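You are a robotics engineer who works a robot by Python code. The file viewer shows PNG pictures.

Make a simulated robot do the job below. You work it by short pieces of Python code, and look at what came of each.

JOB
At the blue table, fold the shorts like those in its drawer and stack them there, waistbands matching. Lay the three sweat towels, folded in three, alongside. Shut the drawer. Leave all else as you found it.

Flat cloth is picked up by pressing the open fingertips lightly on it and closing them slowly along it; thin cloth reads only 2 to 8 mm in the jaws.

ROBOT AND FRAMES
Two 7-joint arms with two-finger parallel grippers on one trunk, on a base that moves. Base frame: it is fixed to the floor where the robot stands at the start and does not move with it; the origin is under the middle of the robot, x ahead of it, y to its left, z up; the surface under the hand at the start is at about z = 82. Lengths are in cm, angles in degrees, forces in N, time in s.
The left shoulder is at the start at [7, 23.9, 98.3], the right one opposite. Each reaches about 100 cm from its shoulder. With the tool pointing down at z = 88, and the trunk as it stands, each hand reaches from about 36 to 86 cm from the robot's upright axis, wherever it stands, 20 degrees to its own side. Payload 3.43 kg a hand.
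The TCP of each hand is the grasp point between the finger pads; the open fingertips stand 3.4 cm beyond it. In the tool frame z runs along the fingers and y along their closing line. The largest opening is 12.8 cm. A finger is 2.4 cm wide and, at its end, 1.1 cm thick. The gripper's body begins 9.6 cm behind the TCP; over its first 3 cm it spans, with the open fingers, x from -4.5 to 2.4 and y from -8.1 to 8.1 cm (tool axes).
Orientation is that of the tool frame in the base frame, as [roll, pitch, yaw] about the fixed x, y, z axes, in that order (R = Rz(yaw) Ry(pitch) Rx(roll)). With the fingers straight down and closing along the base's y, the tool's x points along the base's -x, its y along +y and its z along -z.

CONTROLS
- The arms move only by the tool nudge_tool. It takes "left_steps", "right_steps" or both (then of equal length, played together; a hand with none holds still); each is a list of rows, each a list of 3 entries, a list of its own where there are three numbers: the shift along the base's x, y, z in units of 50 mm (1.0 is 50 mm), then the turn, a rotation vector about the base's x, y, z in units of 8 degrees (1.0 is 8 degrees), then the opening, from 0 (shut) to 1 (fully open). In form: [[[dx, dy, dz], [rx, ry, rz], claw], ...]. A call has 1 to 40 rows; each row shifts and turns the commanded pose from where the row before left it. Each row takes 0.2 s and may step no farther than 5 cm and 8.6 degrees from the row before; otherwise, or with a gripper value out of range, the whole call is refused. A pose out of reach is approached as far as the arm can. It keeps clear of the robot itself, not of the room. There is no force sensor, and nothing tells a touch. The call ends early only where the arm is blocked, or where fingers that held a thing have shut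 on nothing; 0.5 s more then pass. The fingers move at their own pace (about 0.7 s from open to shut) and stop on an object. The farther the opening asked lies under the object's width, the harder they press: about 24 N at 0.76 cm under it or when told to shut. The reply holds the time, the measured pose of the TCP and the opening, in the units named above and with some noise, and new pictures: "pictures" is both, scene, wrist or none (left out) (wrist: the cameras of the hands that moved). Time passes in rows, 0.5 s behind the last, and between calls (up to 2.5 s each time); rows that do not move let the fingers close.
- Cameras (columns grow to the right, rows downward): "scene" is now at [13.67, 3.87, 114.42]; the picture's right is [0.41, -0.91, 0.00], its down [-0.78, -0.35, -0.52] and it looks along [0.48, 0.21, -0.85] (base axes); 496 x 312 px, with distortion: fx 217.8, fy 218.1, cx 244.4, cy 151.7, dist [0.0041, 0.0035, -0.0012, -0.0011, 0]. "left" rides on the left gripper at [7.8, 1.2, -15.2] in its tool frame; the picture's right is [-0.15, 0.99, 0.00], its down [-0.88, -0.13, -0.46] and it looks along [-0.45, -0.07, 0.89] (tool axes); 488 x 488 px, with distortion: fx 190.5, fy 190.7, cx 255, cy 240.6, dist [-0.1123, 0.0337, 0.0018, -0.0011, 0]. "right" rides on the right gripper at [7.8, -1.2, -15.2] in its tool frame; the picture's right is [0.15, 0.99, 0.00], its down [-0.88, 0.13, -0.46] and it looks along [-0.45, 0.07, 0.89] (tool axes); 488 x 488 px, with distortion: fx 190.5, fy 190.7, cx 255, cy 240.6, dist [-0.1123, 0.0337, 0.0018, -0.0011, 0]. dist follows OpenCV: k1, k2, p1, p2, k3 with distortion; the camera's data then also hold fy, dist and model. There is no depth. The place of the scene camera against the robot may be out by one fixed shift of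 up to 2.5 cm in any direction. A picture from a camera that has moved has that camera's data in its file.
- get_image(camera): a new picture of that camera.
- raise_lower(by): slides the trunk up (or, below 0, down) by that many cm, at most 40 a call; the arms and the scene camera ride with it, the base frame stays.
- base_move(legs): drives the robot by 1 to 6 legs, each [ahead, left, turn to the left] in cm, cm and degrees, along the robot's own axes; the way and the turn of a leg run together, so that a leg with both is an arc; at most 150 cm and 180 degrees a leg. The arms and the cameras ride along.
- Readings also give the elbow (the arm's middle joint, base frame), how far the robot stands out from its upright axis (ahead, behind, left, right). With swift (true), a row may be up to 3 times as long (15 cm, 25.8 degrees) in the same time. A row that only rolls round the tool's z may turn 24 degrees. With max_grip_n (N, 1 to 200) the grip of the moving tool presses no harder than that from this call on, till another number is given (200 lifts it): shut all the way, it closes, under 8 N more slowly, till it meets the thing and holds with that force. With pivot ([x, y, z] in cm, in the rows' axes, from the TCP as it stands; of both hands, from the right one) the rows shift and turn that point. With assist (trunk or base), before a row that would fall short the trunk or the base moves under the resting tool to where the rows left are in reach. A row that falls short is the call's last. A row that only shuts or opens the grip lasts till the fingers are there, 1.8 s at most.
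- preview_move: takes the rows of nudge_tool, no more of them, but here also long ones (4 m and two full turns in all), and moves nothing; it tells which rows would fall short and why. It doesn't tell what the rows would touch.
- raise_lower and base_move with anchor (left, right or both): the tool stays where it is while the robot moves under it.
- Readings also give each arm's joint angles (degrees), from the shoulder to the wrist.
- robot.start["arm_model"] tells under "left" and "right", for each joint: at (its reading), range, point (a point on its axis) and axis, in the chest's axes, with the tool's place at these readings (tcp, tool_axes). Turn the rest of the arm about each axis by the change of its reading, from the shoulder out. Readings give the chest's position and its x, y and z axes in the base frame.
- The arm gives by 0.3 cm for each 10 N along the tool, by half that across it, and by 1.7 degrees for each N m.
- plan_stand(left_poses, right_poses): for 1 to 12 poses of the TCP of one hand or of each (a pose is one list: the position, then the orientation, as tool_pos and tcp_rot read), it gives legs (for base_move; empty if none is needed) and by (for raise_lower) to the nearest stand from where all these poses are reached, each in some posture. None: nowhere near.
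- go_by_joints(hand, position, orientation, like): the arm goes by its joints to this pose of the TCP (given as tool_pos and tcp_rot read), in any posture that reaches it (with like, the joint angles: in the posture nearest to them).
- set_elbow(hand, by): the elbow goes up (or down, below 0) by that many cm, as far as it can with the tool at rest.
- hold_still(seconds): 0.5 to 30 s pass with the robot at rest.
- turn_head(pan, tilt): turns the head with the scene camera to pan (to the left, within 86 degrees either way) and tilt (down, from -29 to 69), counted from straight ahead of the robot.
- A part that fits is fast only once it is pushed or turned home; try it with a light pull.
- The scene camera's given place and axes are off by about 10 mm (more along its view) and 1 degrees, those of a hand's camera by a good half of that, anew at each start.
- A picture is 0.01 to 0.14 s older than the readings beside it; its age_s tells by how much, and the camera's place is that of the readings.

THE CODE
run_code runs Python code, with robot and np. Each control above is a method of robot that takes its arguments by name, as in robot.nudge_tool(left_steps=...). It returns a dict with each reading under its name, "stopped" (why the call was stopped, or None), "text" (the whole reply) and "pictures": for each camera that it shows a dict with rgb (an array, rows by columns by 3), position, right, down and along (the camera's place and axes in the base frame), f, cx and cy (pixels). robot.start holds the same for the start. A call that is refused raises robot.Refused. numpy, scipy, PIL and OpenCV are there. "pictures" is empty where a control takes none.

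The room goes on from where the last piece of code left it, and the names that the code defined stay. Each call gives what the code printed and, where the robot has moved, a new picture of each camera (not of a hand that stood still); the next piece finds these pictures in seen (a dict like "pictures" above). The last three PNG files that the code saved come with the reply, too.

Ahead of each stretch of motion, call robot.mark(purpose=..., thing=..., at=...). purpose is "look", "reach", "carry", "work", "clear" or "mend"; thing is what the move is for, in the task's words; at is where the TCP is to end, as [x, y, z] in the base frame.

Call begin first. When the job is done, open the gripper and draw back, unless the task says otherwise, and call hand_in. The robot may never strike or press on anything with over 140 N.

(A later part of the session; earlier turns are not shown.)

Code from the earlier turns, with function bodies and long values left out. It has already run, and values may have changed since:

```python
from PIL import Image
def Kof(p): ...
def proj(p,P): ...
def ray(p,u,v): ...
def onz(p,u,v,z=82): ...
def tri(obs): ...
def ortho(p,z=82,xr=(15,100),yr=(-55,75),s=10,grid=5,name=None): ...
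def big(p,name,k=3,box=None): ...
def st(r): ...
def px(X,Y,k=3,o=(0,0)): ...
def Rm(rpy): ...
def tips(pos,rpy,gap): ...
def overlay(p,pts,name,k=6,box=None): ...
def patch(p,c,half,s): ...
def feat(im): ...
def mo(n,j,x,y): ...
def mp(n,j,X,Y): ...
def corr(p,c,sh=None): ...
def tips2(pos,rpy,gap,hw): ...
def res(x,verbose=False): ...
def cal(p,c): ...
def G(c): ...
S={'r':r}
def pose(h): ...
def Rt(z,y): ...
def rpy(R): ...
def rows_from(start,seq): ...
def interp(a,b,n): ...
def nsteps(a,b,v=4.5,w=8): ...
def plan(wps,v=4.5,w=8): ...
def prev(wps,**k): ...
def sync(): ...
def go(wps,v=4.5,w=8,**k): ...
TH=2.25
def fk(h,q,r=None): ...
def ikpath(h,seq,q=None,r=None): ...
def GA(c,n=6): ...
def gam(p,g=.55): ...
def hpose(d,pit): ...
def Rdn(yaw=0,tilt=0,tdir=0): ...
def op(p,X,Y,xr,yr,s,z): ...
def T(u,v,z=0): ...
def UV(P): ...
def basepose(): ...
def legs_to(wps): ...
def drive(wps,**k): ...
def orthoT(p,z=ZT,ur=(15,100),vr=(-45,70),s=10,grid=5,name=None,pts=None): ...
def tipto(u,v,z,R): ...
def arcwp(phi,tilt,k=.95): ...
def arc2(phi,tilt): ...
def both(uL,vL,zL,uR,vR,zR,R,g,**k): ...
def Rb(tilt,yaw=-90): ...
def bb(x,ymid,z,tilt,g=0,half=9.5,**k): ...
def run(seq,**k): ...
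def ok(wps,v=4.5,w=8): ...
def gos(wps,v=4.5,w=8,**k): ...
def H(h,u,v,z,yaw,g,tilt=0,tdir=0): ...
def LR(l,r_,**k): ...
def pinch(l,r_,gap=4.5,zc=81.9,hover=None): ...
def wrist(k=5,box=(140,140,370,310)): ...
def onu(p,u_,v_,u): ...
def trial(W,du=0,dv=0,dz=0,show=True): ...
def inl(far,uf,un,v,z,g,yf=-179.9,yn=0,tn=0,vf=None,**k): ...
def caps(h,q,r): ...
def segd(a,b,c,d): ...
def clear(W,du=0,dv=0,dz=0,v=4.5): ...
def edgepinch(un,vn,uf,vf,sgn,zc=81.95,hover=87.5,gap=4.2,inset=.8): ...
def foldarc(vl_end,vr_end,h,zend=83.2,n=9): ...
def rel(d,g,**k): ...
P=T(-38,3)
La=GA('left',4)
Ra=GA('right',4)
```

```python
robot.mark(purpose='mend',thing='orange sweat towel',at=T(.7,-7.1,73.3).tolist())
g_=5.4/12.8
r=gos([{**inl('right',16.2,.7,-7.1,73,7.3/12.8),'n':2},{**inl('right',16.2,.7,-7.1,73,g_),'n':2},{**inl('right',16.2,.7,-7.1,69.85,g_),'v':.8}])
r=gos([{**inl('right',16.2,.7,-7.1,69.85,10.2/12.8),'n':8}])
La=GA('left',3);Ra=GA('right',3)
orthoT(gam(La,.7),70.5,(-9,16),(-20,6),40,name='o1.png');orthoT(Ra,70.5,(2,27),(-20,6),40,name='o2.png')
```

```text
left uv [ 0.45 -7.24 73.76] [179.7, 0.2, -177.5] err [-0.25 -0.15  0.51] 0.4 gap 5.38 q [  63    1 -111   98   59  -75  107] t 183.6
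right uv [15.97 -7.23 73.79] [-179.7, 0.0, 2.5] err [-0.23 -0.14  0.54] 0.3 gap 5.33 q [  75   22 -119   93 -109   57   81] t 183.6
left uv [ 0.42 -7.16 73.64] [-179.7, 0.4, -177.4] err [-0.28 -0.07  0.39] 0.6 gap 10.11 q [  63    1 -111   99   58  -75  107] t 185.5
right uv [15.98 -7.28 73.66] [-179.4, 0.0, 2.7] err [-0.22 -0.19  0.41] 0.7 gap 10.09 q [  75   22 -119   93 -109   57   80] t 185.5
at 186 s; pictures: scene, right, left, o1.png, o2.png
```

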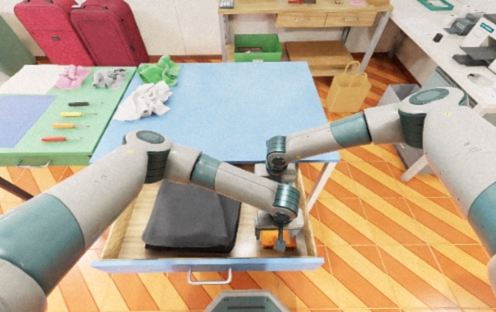

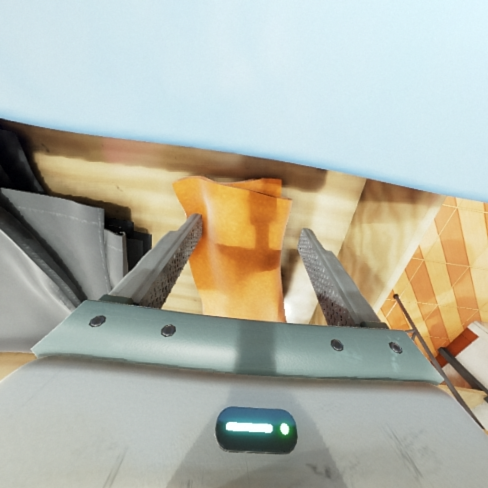

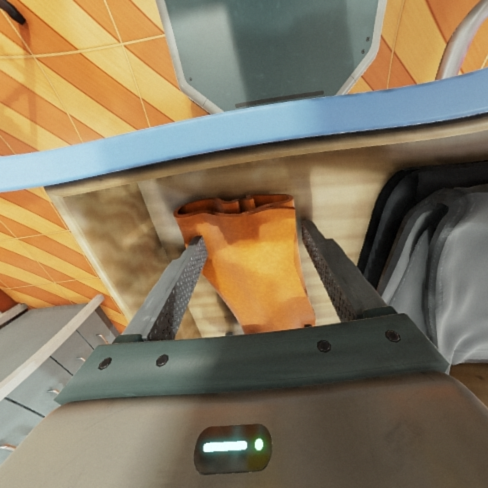

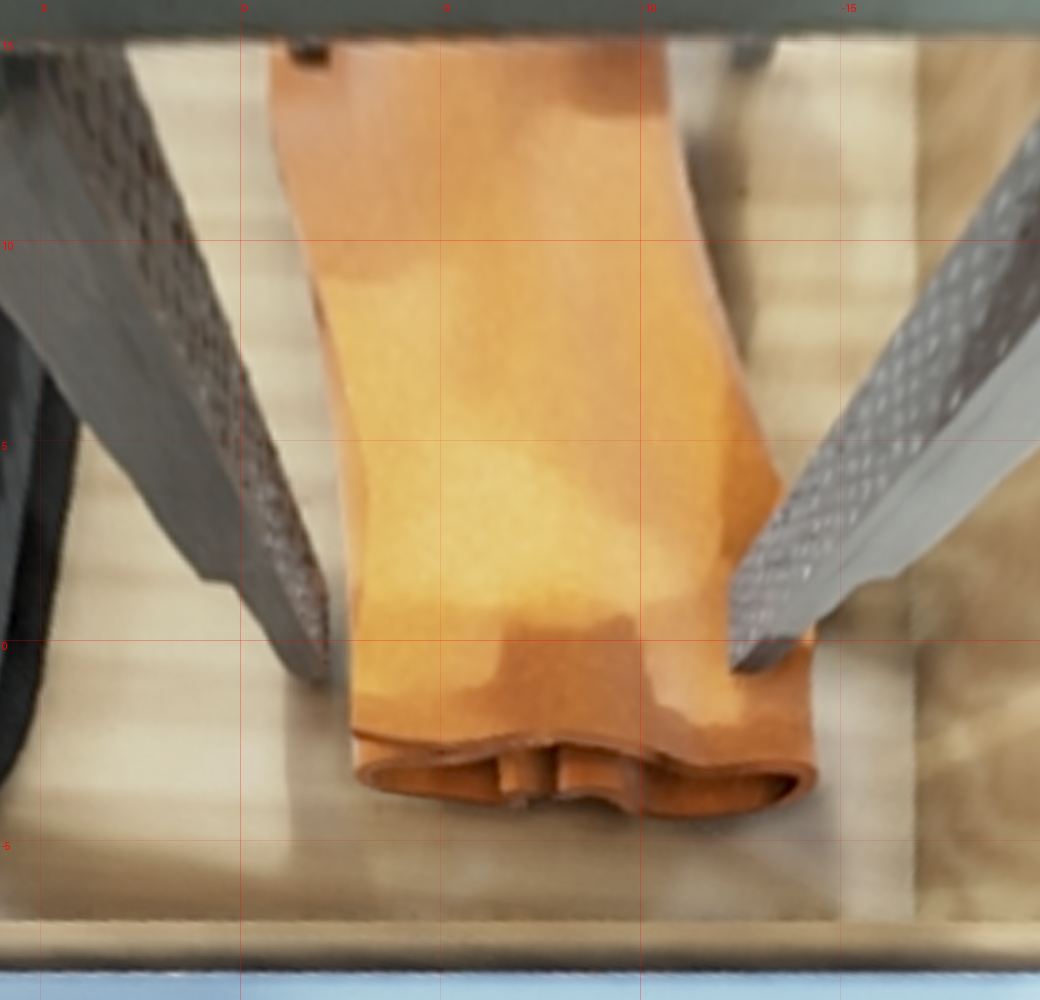

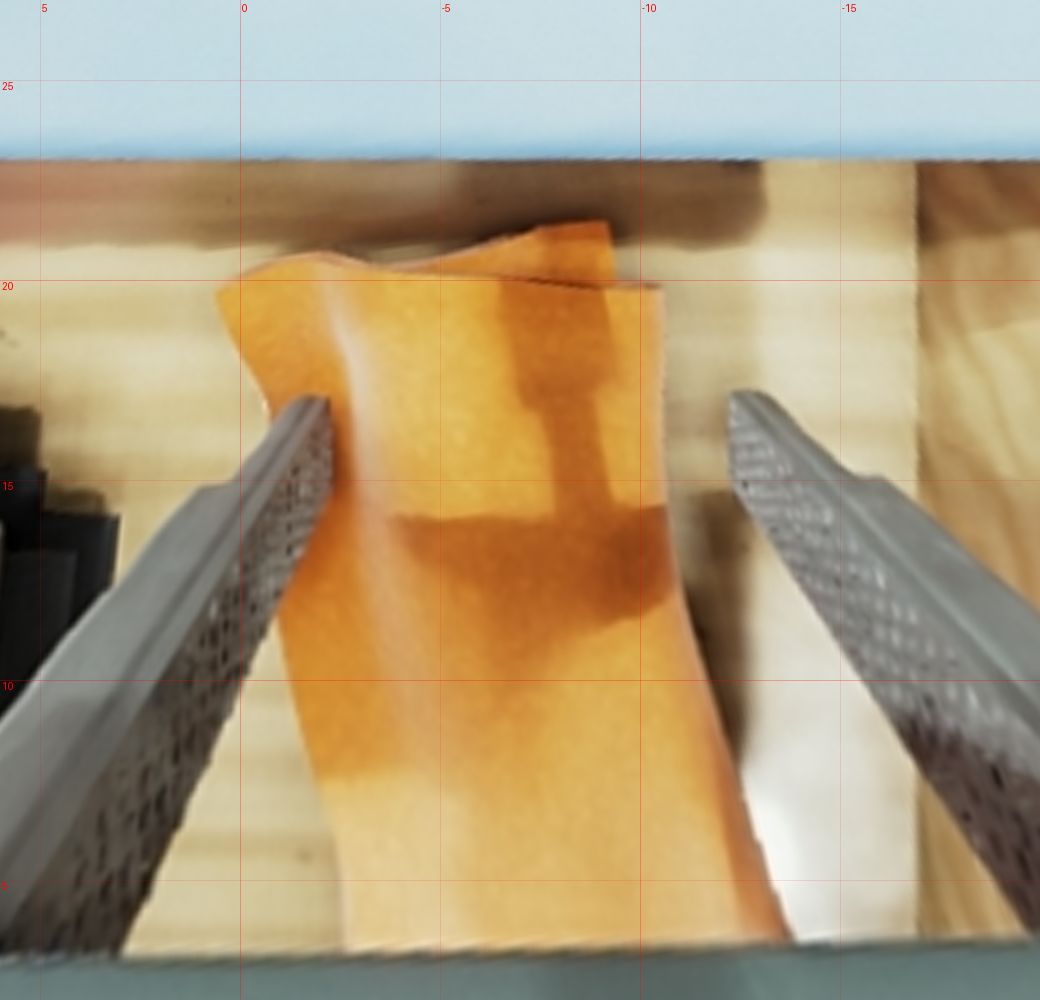

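```python
r=gos([{**inl('right',16.2,.7,-7.1,73,10.2/12.8),'v':1.5},inl('right',17,-.5,-4,79,6/12.8)])
La=GA('left',3);Ra=GA('right',3)
orthoT(gam(La,.7),71,(-9,27),(-20,8),30,name='o1.png');orthoT(Ra,71,(-9,27),(-20,8),30,name='o2.png');big(gam(GA('scene',6),.7),'a1.png',10,(220,170,330,280))
```

```text
left uv [-0.69 -4.05 82.48] [179.9, 0.3, -177.8] err [-0.19 -0.05  0.08] 0.3 gap 6.06 q [  70    5 -108  113   63  -81  113] t 187.9
right uv [16.76 -4.12 82.5 ] [-179.7, 0.0, 2.5] err [-0.23 -0.13  0.1 ] 0.3 gap 6.03 q [  83   20 -116  100 -103   63   83] t 187.9
at 188 s; pictures: scene, right, left, o1.png, o2.png, a1.png
```

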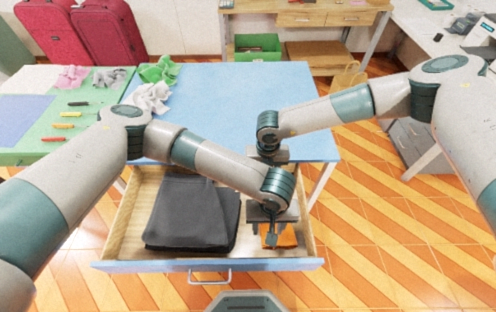

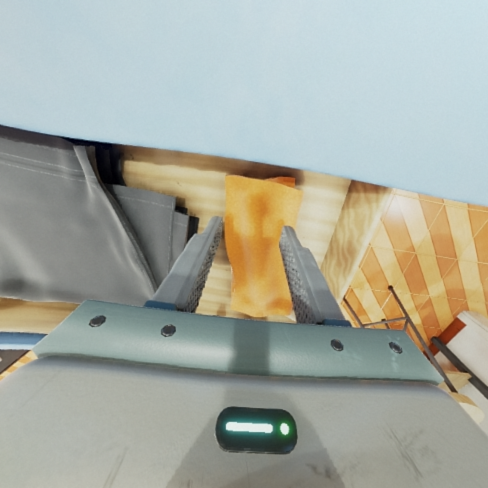

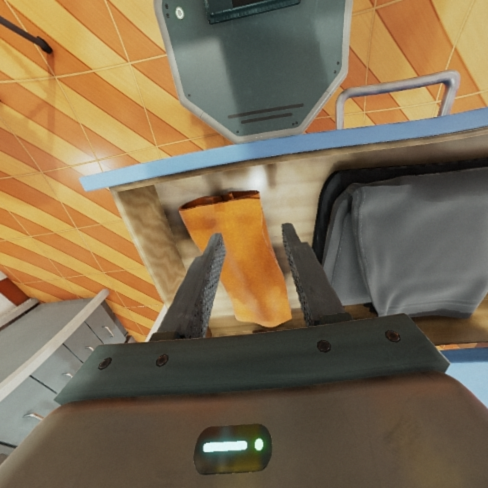

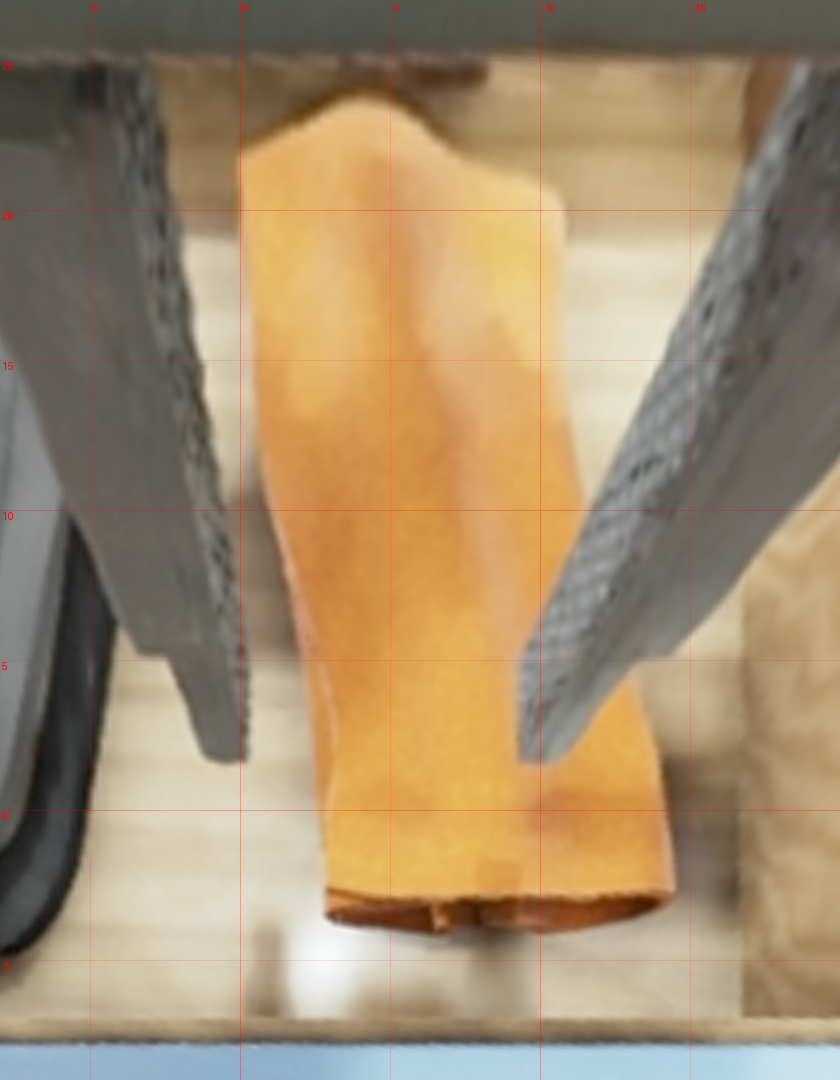

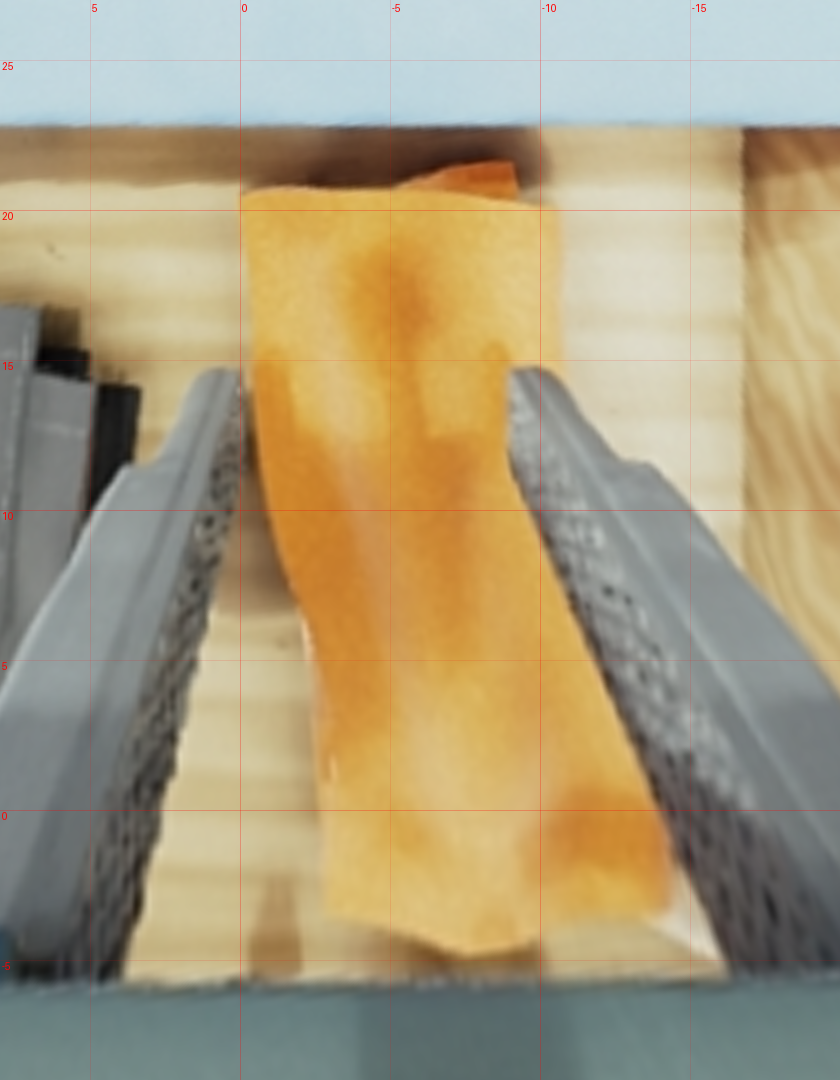

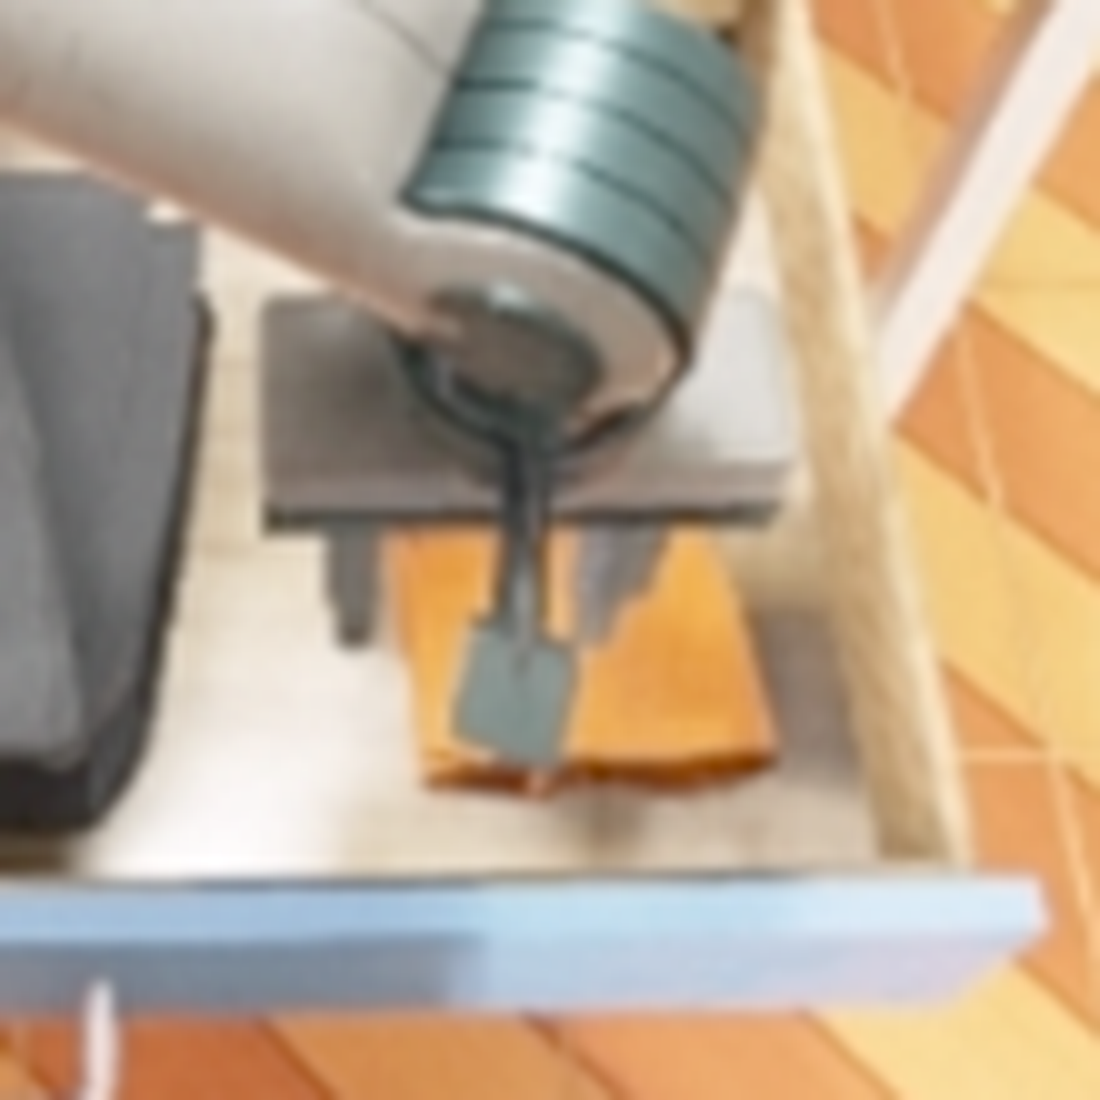

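```python
import inspect
p=GA('scene',4); big(p,'s.png',2)
```

```text
at 188 s; pictures: s.png
```

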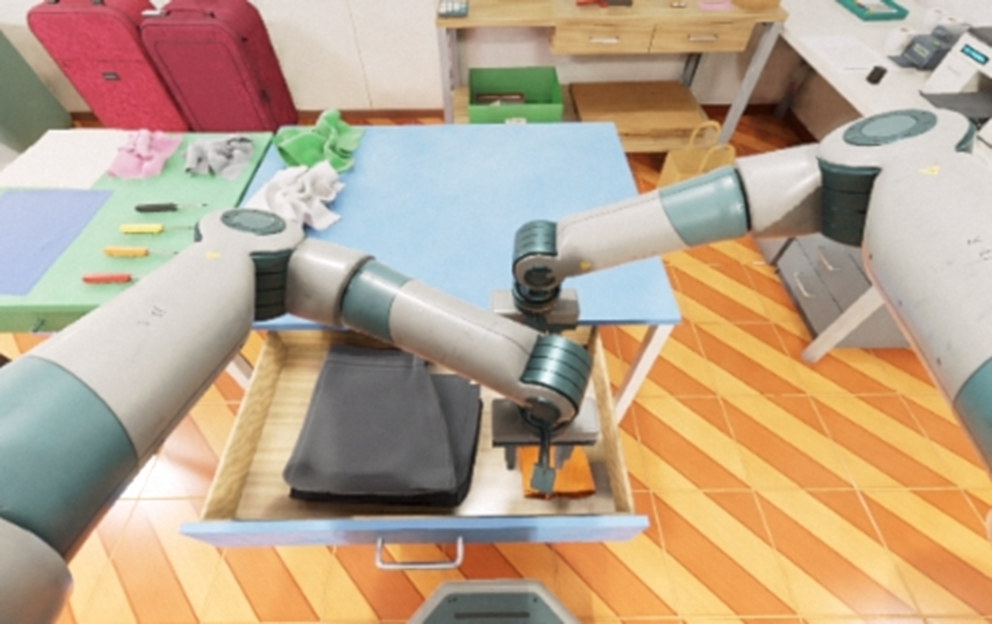

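```python
pl=GA('left',4);pr=GA('right',4)
big(pl,'l.png',2);big(pr,'r.png',2)
print(S['r']['text'])
```

```text
clock: 187.9
left_tool_pos: [-0.53, -4.07, 82.48]
left_tcp_rot: [179.9, 0.3, -177.8]
left_finger_gap: 6.06
left_joint angles: [70.2, 5.1, -107.7, 113.3, 63.4, -81.3, 113.4]
left_elbow: [8.0, 27.8, 112.9]
right_tool_pos: [16.91, -3.46, 82.5]
right_tcp_rot: [-179.7, 0.0, 2.5]
right_finger_gap: 6.03
right_joint angles: [83.0, 20.5, -115.8, 99.5, -102.6, 63.3, 83.2]
right_elbow: [11.0, -33.0, 122.0]
left joints allow a turn about the tool's z of: [300.0, -80.0]
right joints allow a turn about the tool's z of: [90.0, -250.0]
trunk travel left (down, up): [-76.5, 17.5]
robot x, y, heading: [-38.27, 1.16, 2.5]
stands out: [65.0, 30.0, 32.0, 44.0]
chest position: [-37.48, 1.24, 128.39]
chest axes: [[0.9992, 0.0394, -0.0043], [-0.0394, 0.9992, 0.0006], [0.0043, -0.0004, 1.0]]
head pan, tilt: [0.1, 52.1]
at 188 s; pictures: l.png, r.png
```

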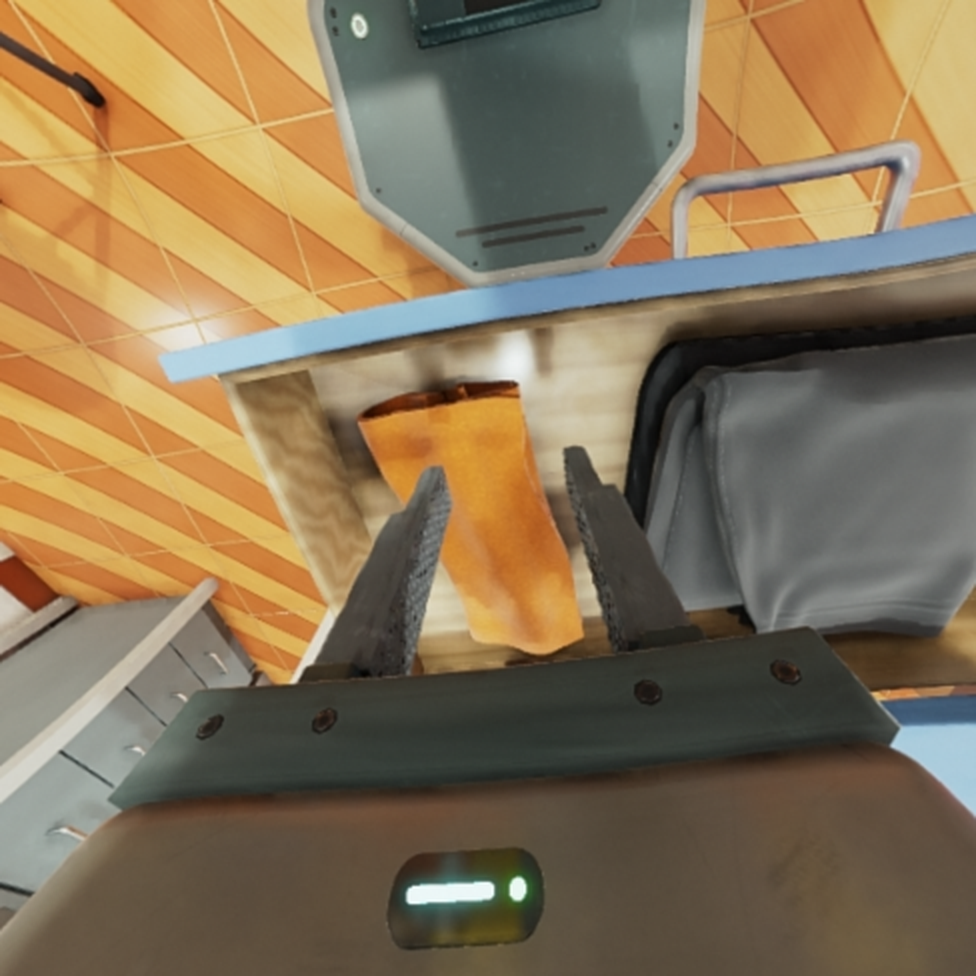

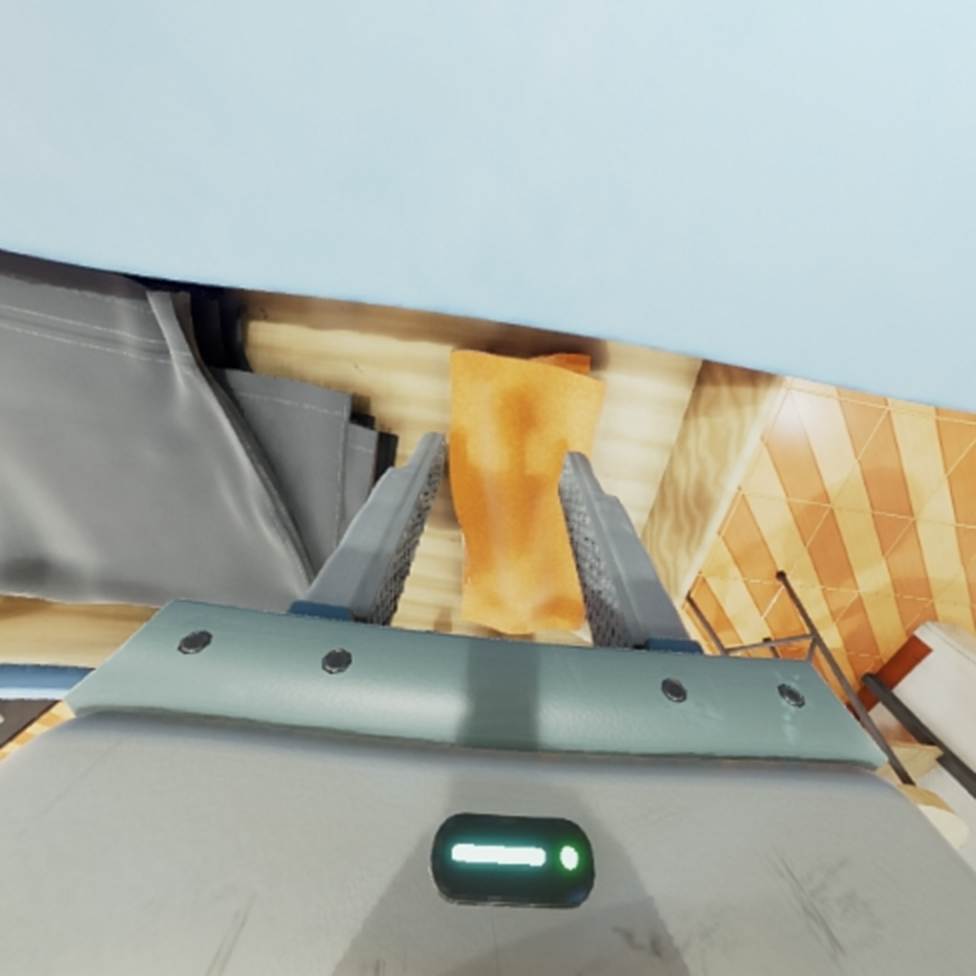

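```python
pl=GA('left',10);pr=GA('right',10)
big(gam(pl,0.7),'l.png',10,(170,175,280,240));big(gam(pr,1.0),'r.png',8,(205,160,325,330))
a=orthoT(pl,71,(-10,27),(-20,8),20,2);b=orthoT(pr,71,(-10,27),(-20,8),20,2)
M=Image.new('RGB',(a.width*2,a.height));M.paste(a,(0,0));M.paste(b,(a.width,0));M.save('o.png')
```

```text
at 188 s; pictures: l.png, r.png, o.png
```

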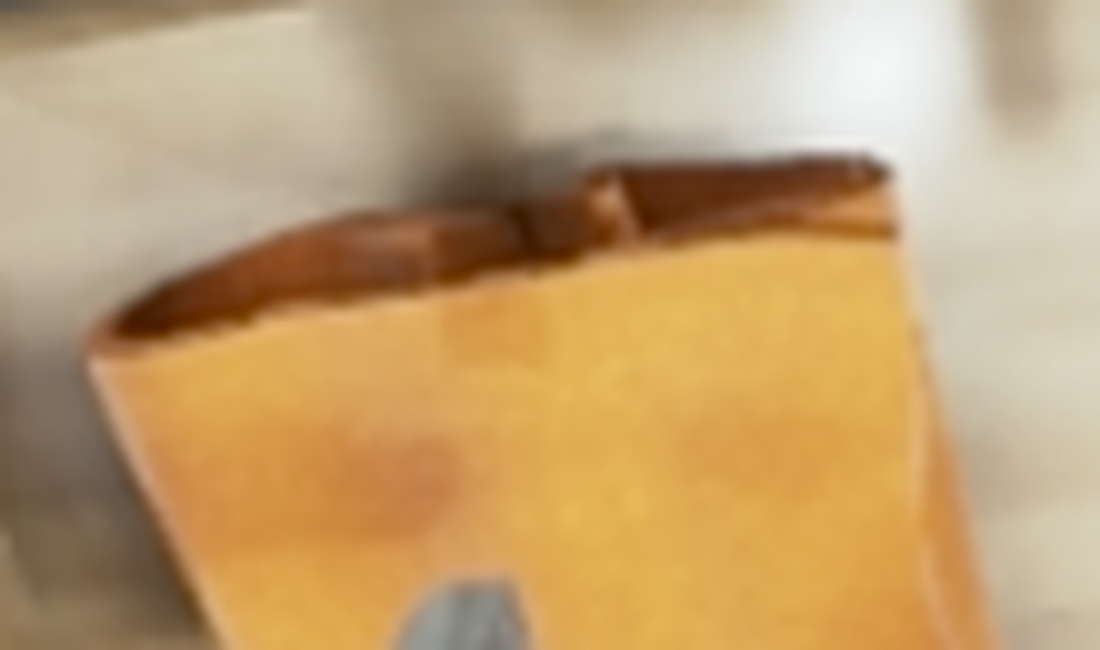

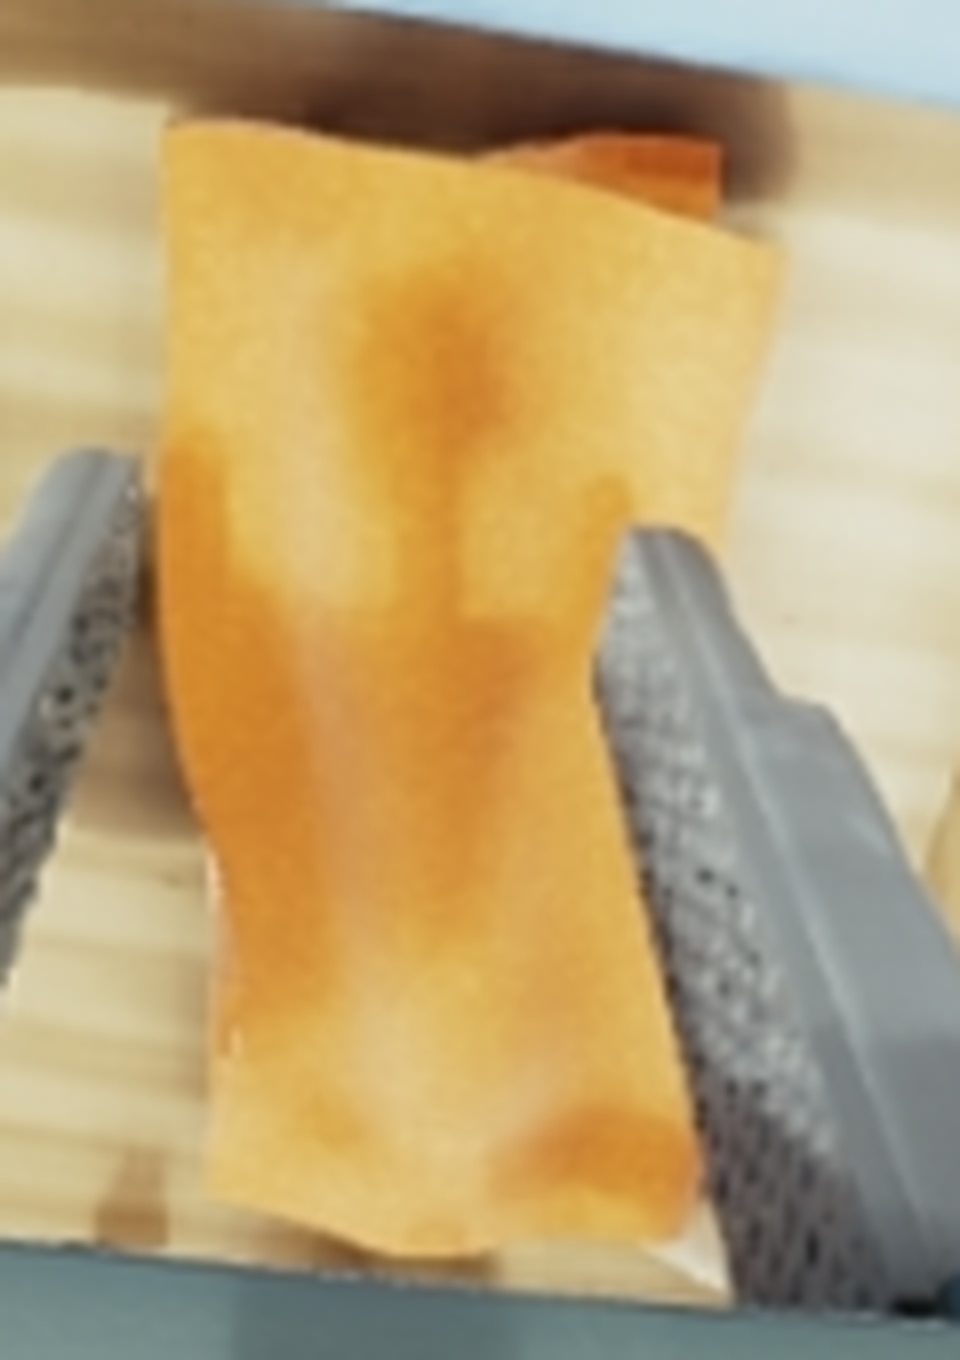

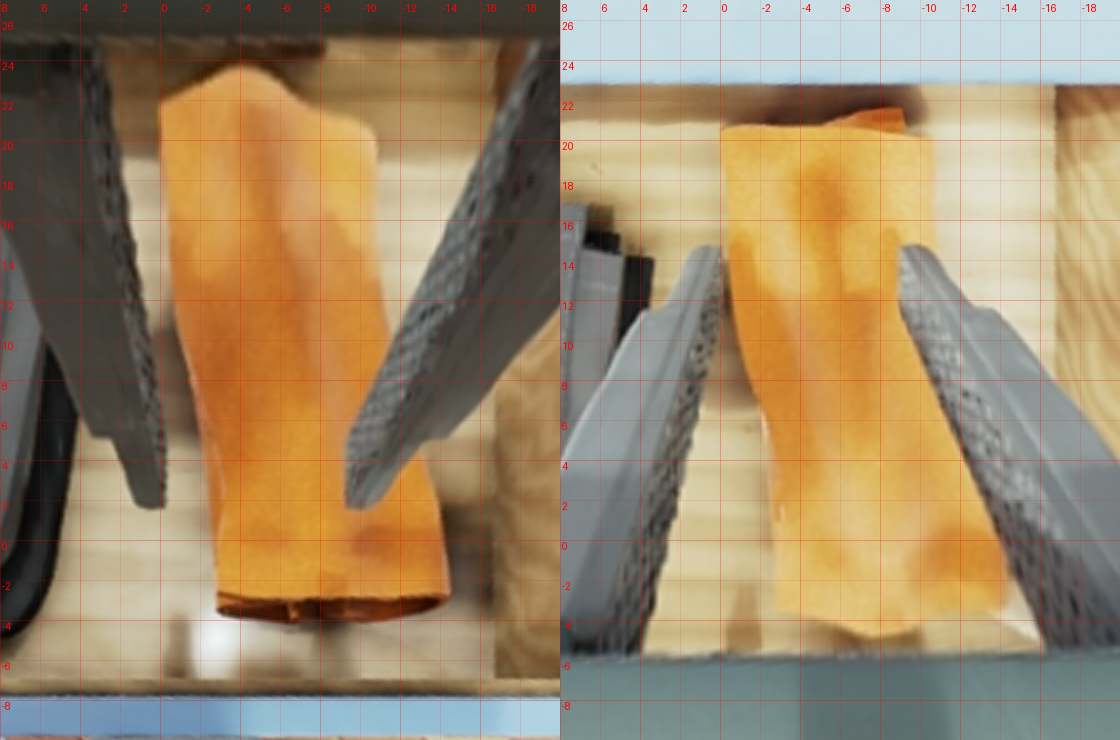

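```python
ya=8.6;nrm=np.array([-np.sin(np.radians(ya)),np.cos(np.radians(ya))])
En=np.array([.8,-2.6]);Ef=np.array([16.0,-.3])
def sp(s,z,g,tilt=13,**k):
    a=En+nrm*s;b=Ef+nrm*s
    return LR((a[0],a[1],z,ya,g/12.8,tilt,-90+ya),(b[0],b[1],z,-179.9+ya,g/12.8,tilt,-90+ya),**k)
W=[sp(-1.2,73.5,3.6,v=3),sp(-1.25,71,3.6,v=1.5),sp(-1.25,69.8,3.6,v=.7)]
print(clear(W))
robot.mark(purpose='mend',thing='orange sweat towel',at=[float(x) for x in W[-1]['left'][0]])
gos(W)
wrist(6,(170,170,330,290))
```

```text
([6, 5, 4, 4, 5, 5, 5], np.float64(0.0))
left uv [ 0.63 -3.11 73.47] [-166.9, 0.0, -169.2] err [-0.24 -0.04  0.36] 0.1 gap 3.56 q [  59   14 -109  108   47  -65  114] t 189.6
right uv [15.95 -0.83 73.58] [166.7, 0.0, 10.7] err [-0.12 -0.05  0.47] 0.4 gap 3.72 q [  76    6 -122   84 -107   69   80] t 189.6
at 190 s; pictures: scene, right, left, w.png
```

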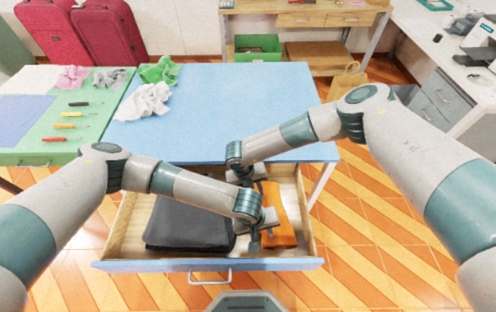

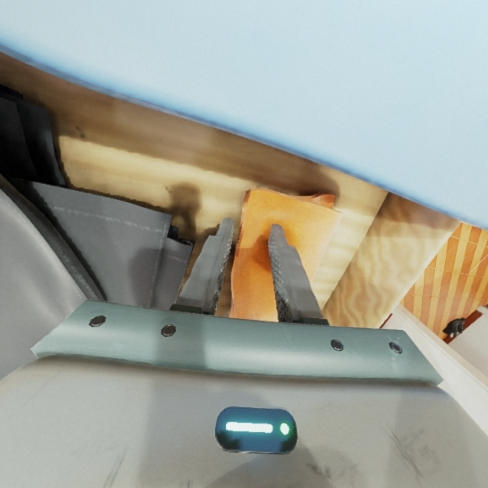

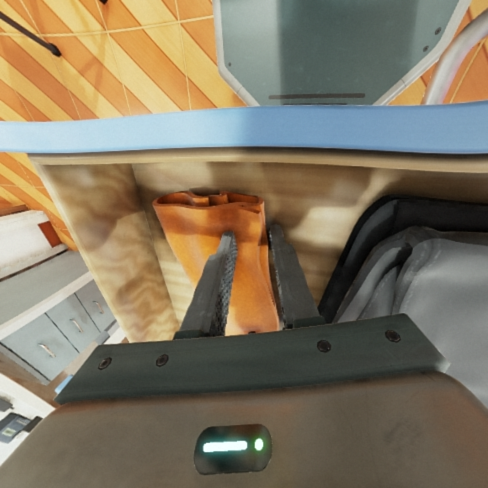

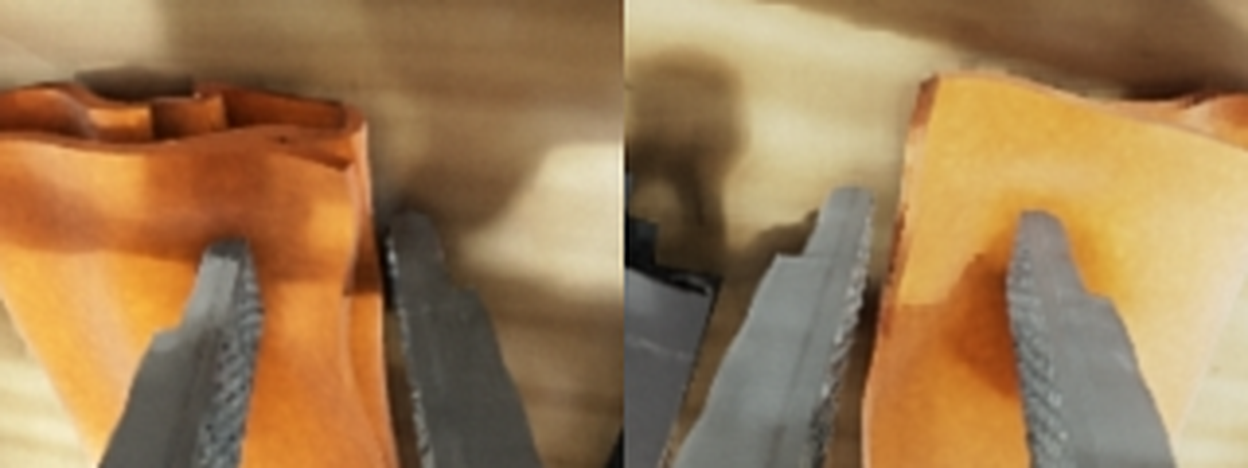

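```python
W=[sp(-1.25-1.3,69.7,1.0,n=5),sp(-1.25-1.3,69.7,0),{'n':2}]
robot.mark(purpose='mend',thing='orange sweat towel',at=[float(x) for x in W[1]['left'][0]])
gos(W)
wrist(6,(170,170,330,290))
```

```text
left uv [ 0.87 -4.25 73.54] [-166.9, 0.3, -169.2] err [-0.2   0.11  0.53] 0.3 gap 0.83 q [  59   12 -109  107   47  -66  114] t 191.3
right uv [16.05 -1.74 73.62] [167.1, -0.2, 11.0] err [-0.23  0.31  0.61] 0.2 gap 0.78 q [  76    7 -122   85 -107   68   79] t 191.3
at 191 s; pictures: scene, right, left, w.png
```

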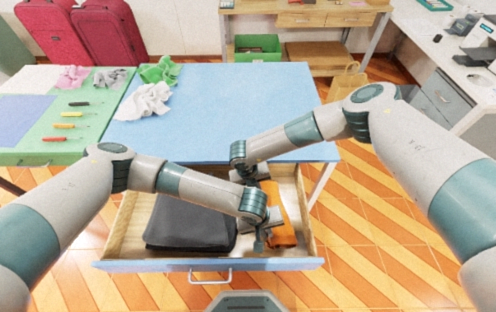

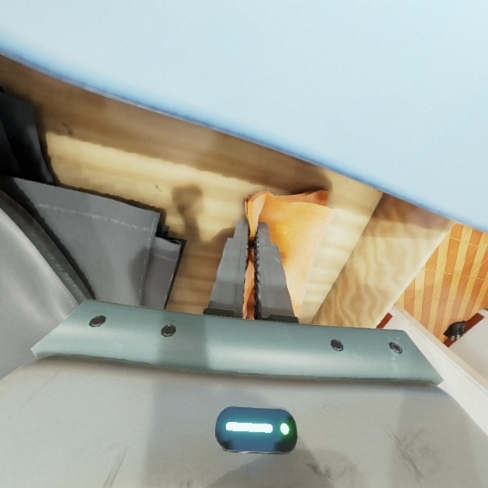

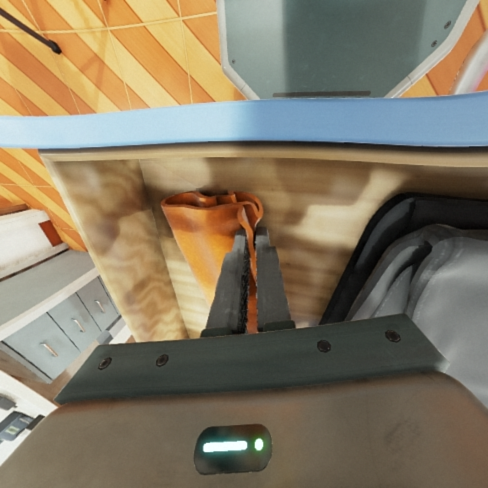

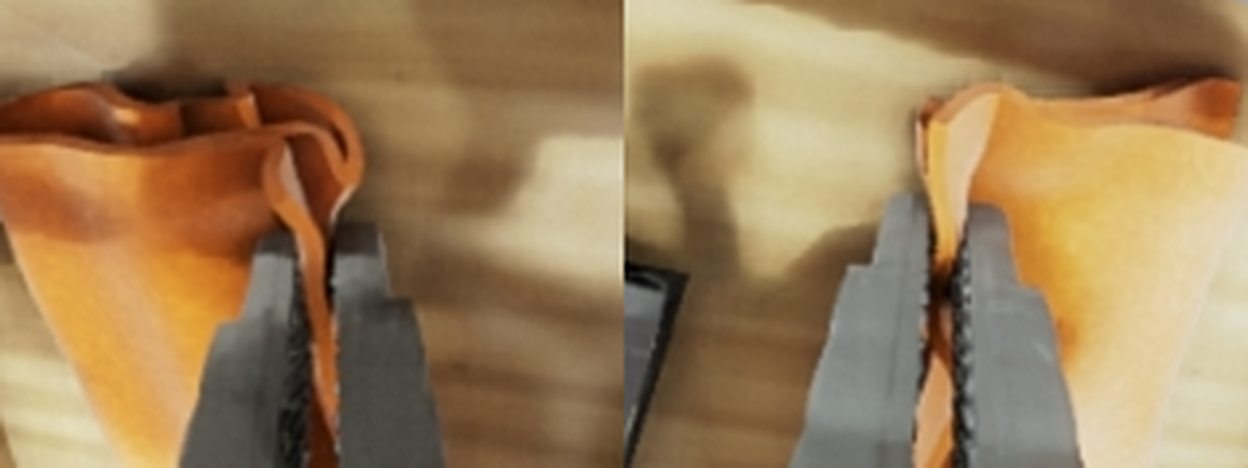

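```python
def ol(v,z,tilt,g=0,un=.6,uf=16.1,**k): return LR((un,v,z,0,g,tilt,-90),(uf,v,z,-179.9,g,tilt,-90),**k)
W=[rel((0,-1.5,4),0,v=2.5),ol(-9,80,8,v=3.5),ol(-11,85,5,v=3.5)]
print(clear(W))
robot.mark(purpose='mend',thing='orange sweat towel',at=[float(x) for x in W[-1]['left'][0]])
gos(W)
wrist(6,(170,170,330,330))
big(GA('scene',3),'s.png',6,(220,150,340,270))
```

```text
Traceback (most recent call last):
  File "code82", line 2, in <module>
    W=[rel((0,-1.5,4),0,v=2.5),ol(-9,80,8,v=3.5),ol(-11,85,5,v=3.5)]
                               ~~^^^^^^^^^^^^^^^
TypeError: ol() got multiple values for argument 'v'
at 191 s; pictures: none, as the robot has not moved
```

```python
def ol(vv,z,tilt,g=0,un=.6,uf=16.1,**k): return LR((un,vv,z,0,g,tilt,-90),(uf,vv,z,-179.9,g,tilt,-90),**k)
W=[rel((0,-1.5,4),0,v=2.5),ol(-9,80,8,v=3.5),ol(-11,85,5,v=3.5)]
print(clear(W))
robot.mark(purpose='mend',thing='orange sweat towel',at=[float(x) for x in W[-1]['left'][0]])
gos(W)
wrist(6,(170,170,330,330))
big(GA('scene',3),'s.png',6,(220,150,340,270))
```

```text
([4, 4, 5, 5, 5, 5, 5], np.float64(0.0))
left uv [  0.47 -10.79  88.42] [-175.1, 0.1, -177.6] err [-0.13 -0.09  0.03] 0.2 gap 0.73 q [  74    0 -101  110   69  -81  113] t 193.4
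right uv [ 15.89 -10.77  88.49] [175.1, -0.4, 2.5] err [-0.21 -0.08  0.1 ] 0.4 gap 0.7 q [  91   27 -117  108 -100   69   84] t 193.4
at 194 s; pictures: scene, right, left, w.png, s.png
```

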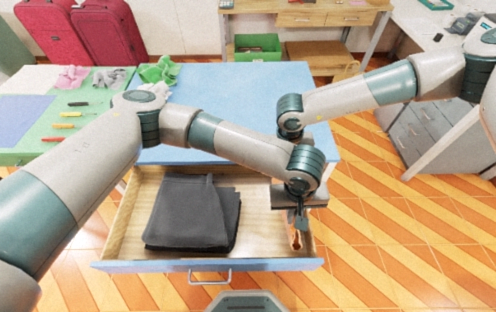

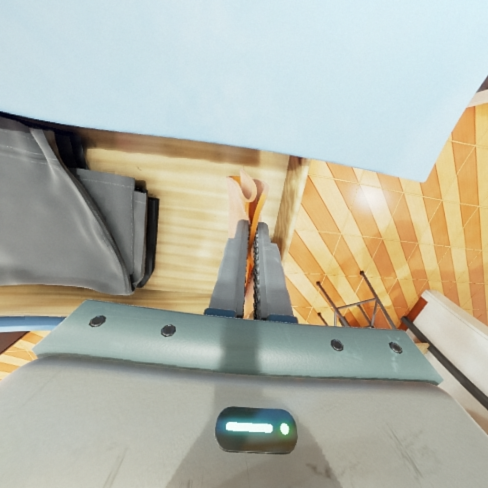

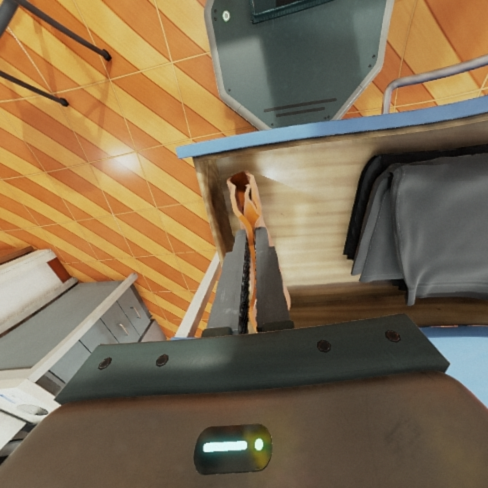

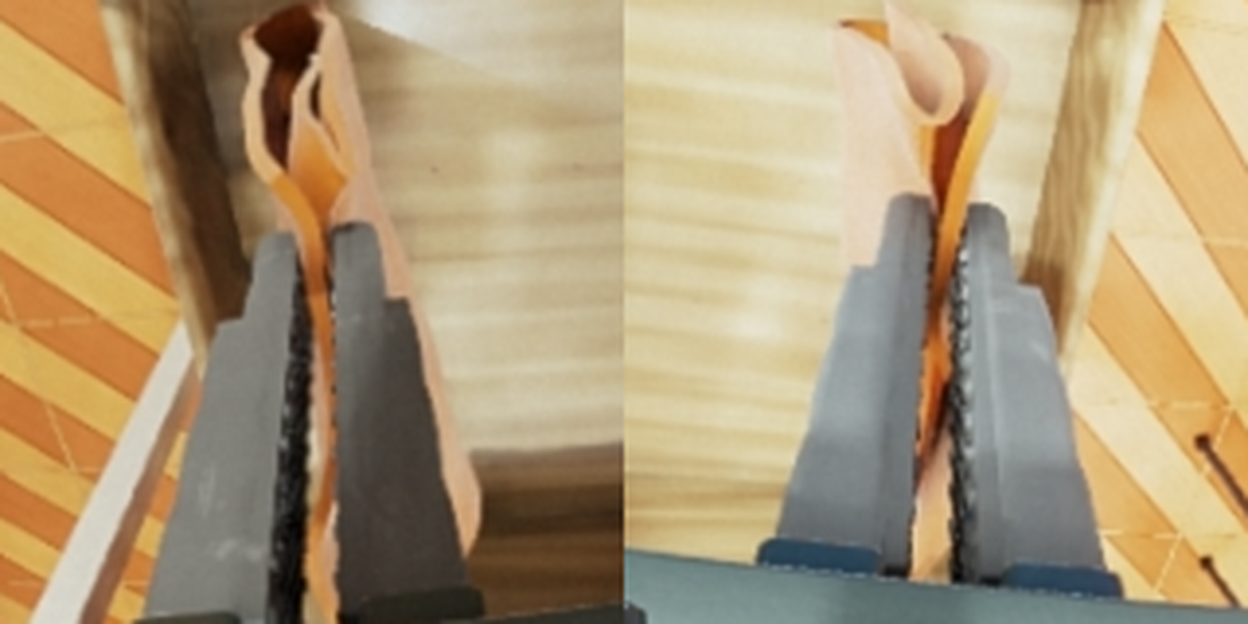

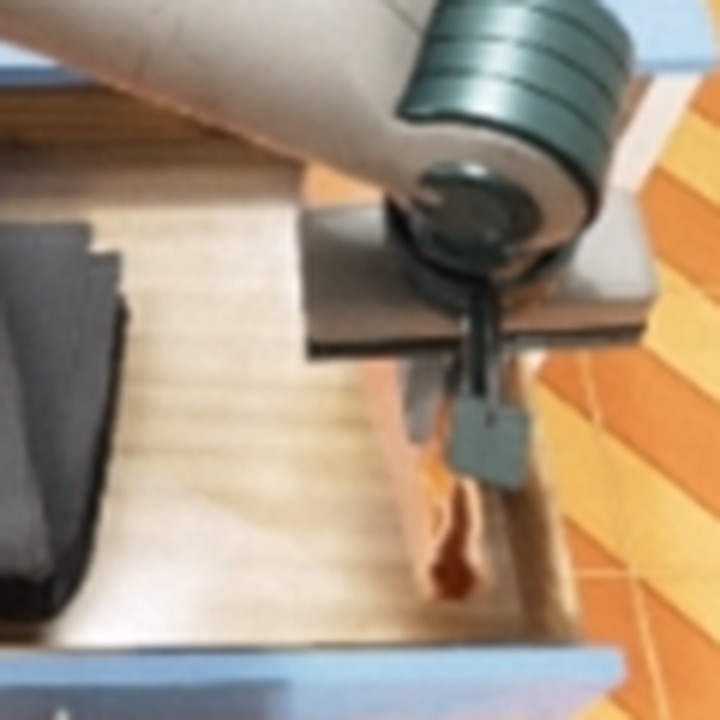

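```python
pl=GA('left',8);pr=GA('right',8);ps=GA('scene',6)
big(pl,'l.png',12,(215,160,285,250));big(pr,'r.png',12,(215,160,285,250))
X,e=tri([(pl,244,171.6),(ps,295.3,249.2)]);print(UV(X),e)
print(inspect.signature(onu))
```

```text
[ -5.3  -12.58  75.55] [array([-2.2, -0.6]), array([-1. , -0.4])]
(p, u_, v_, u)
at 195 s; pictures: l.png, r.png
```

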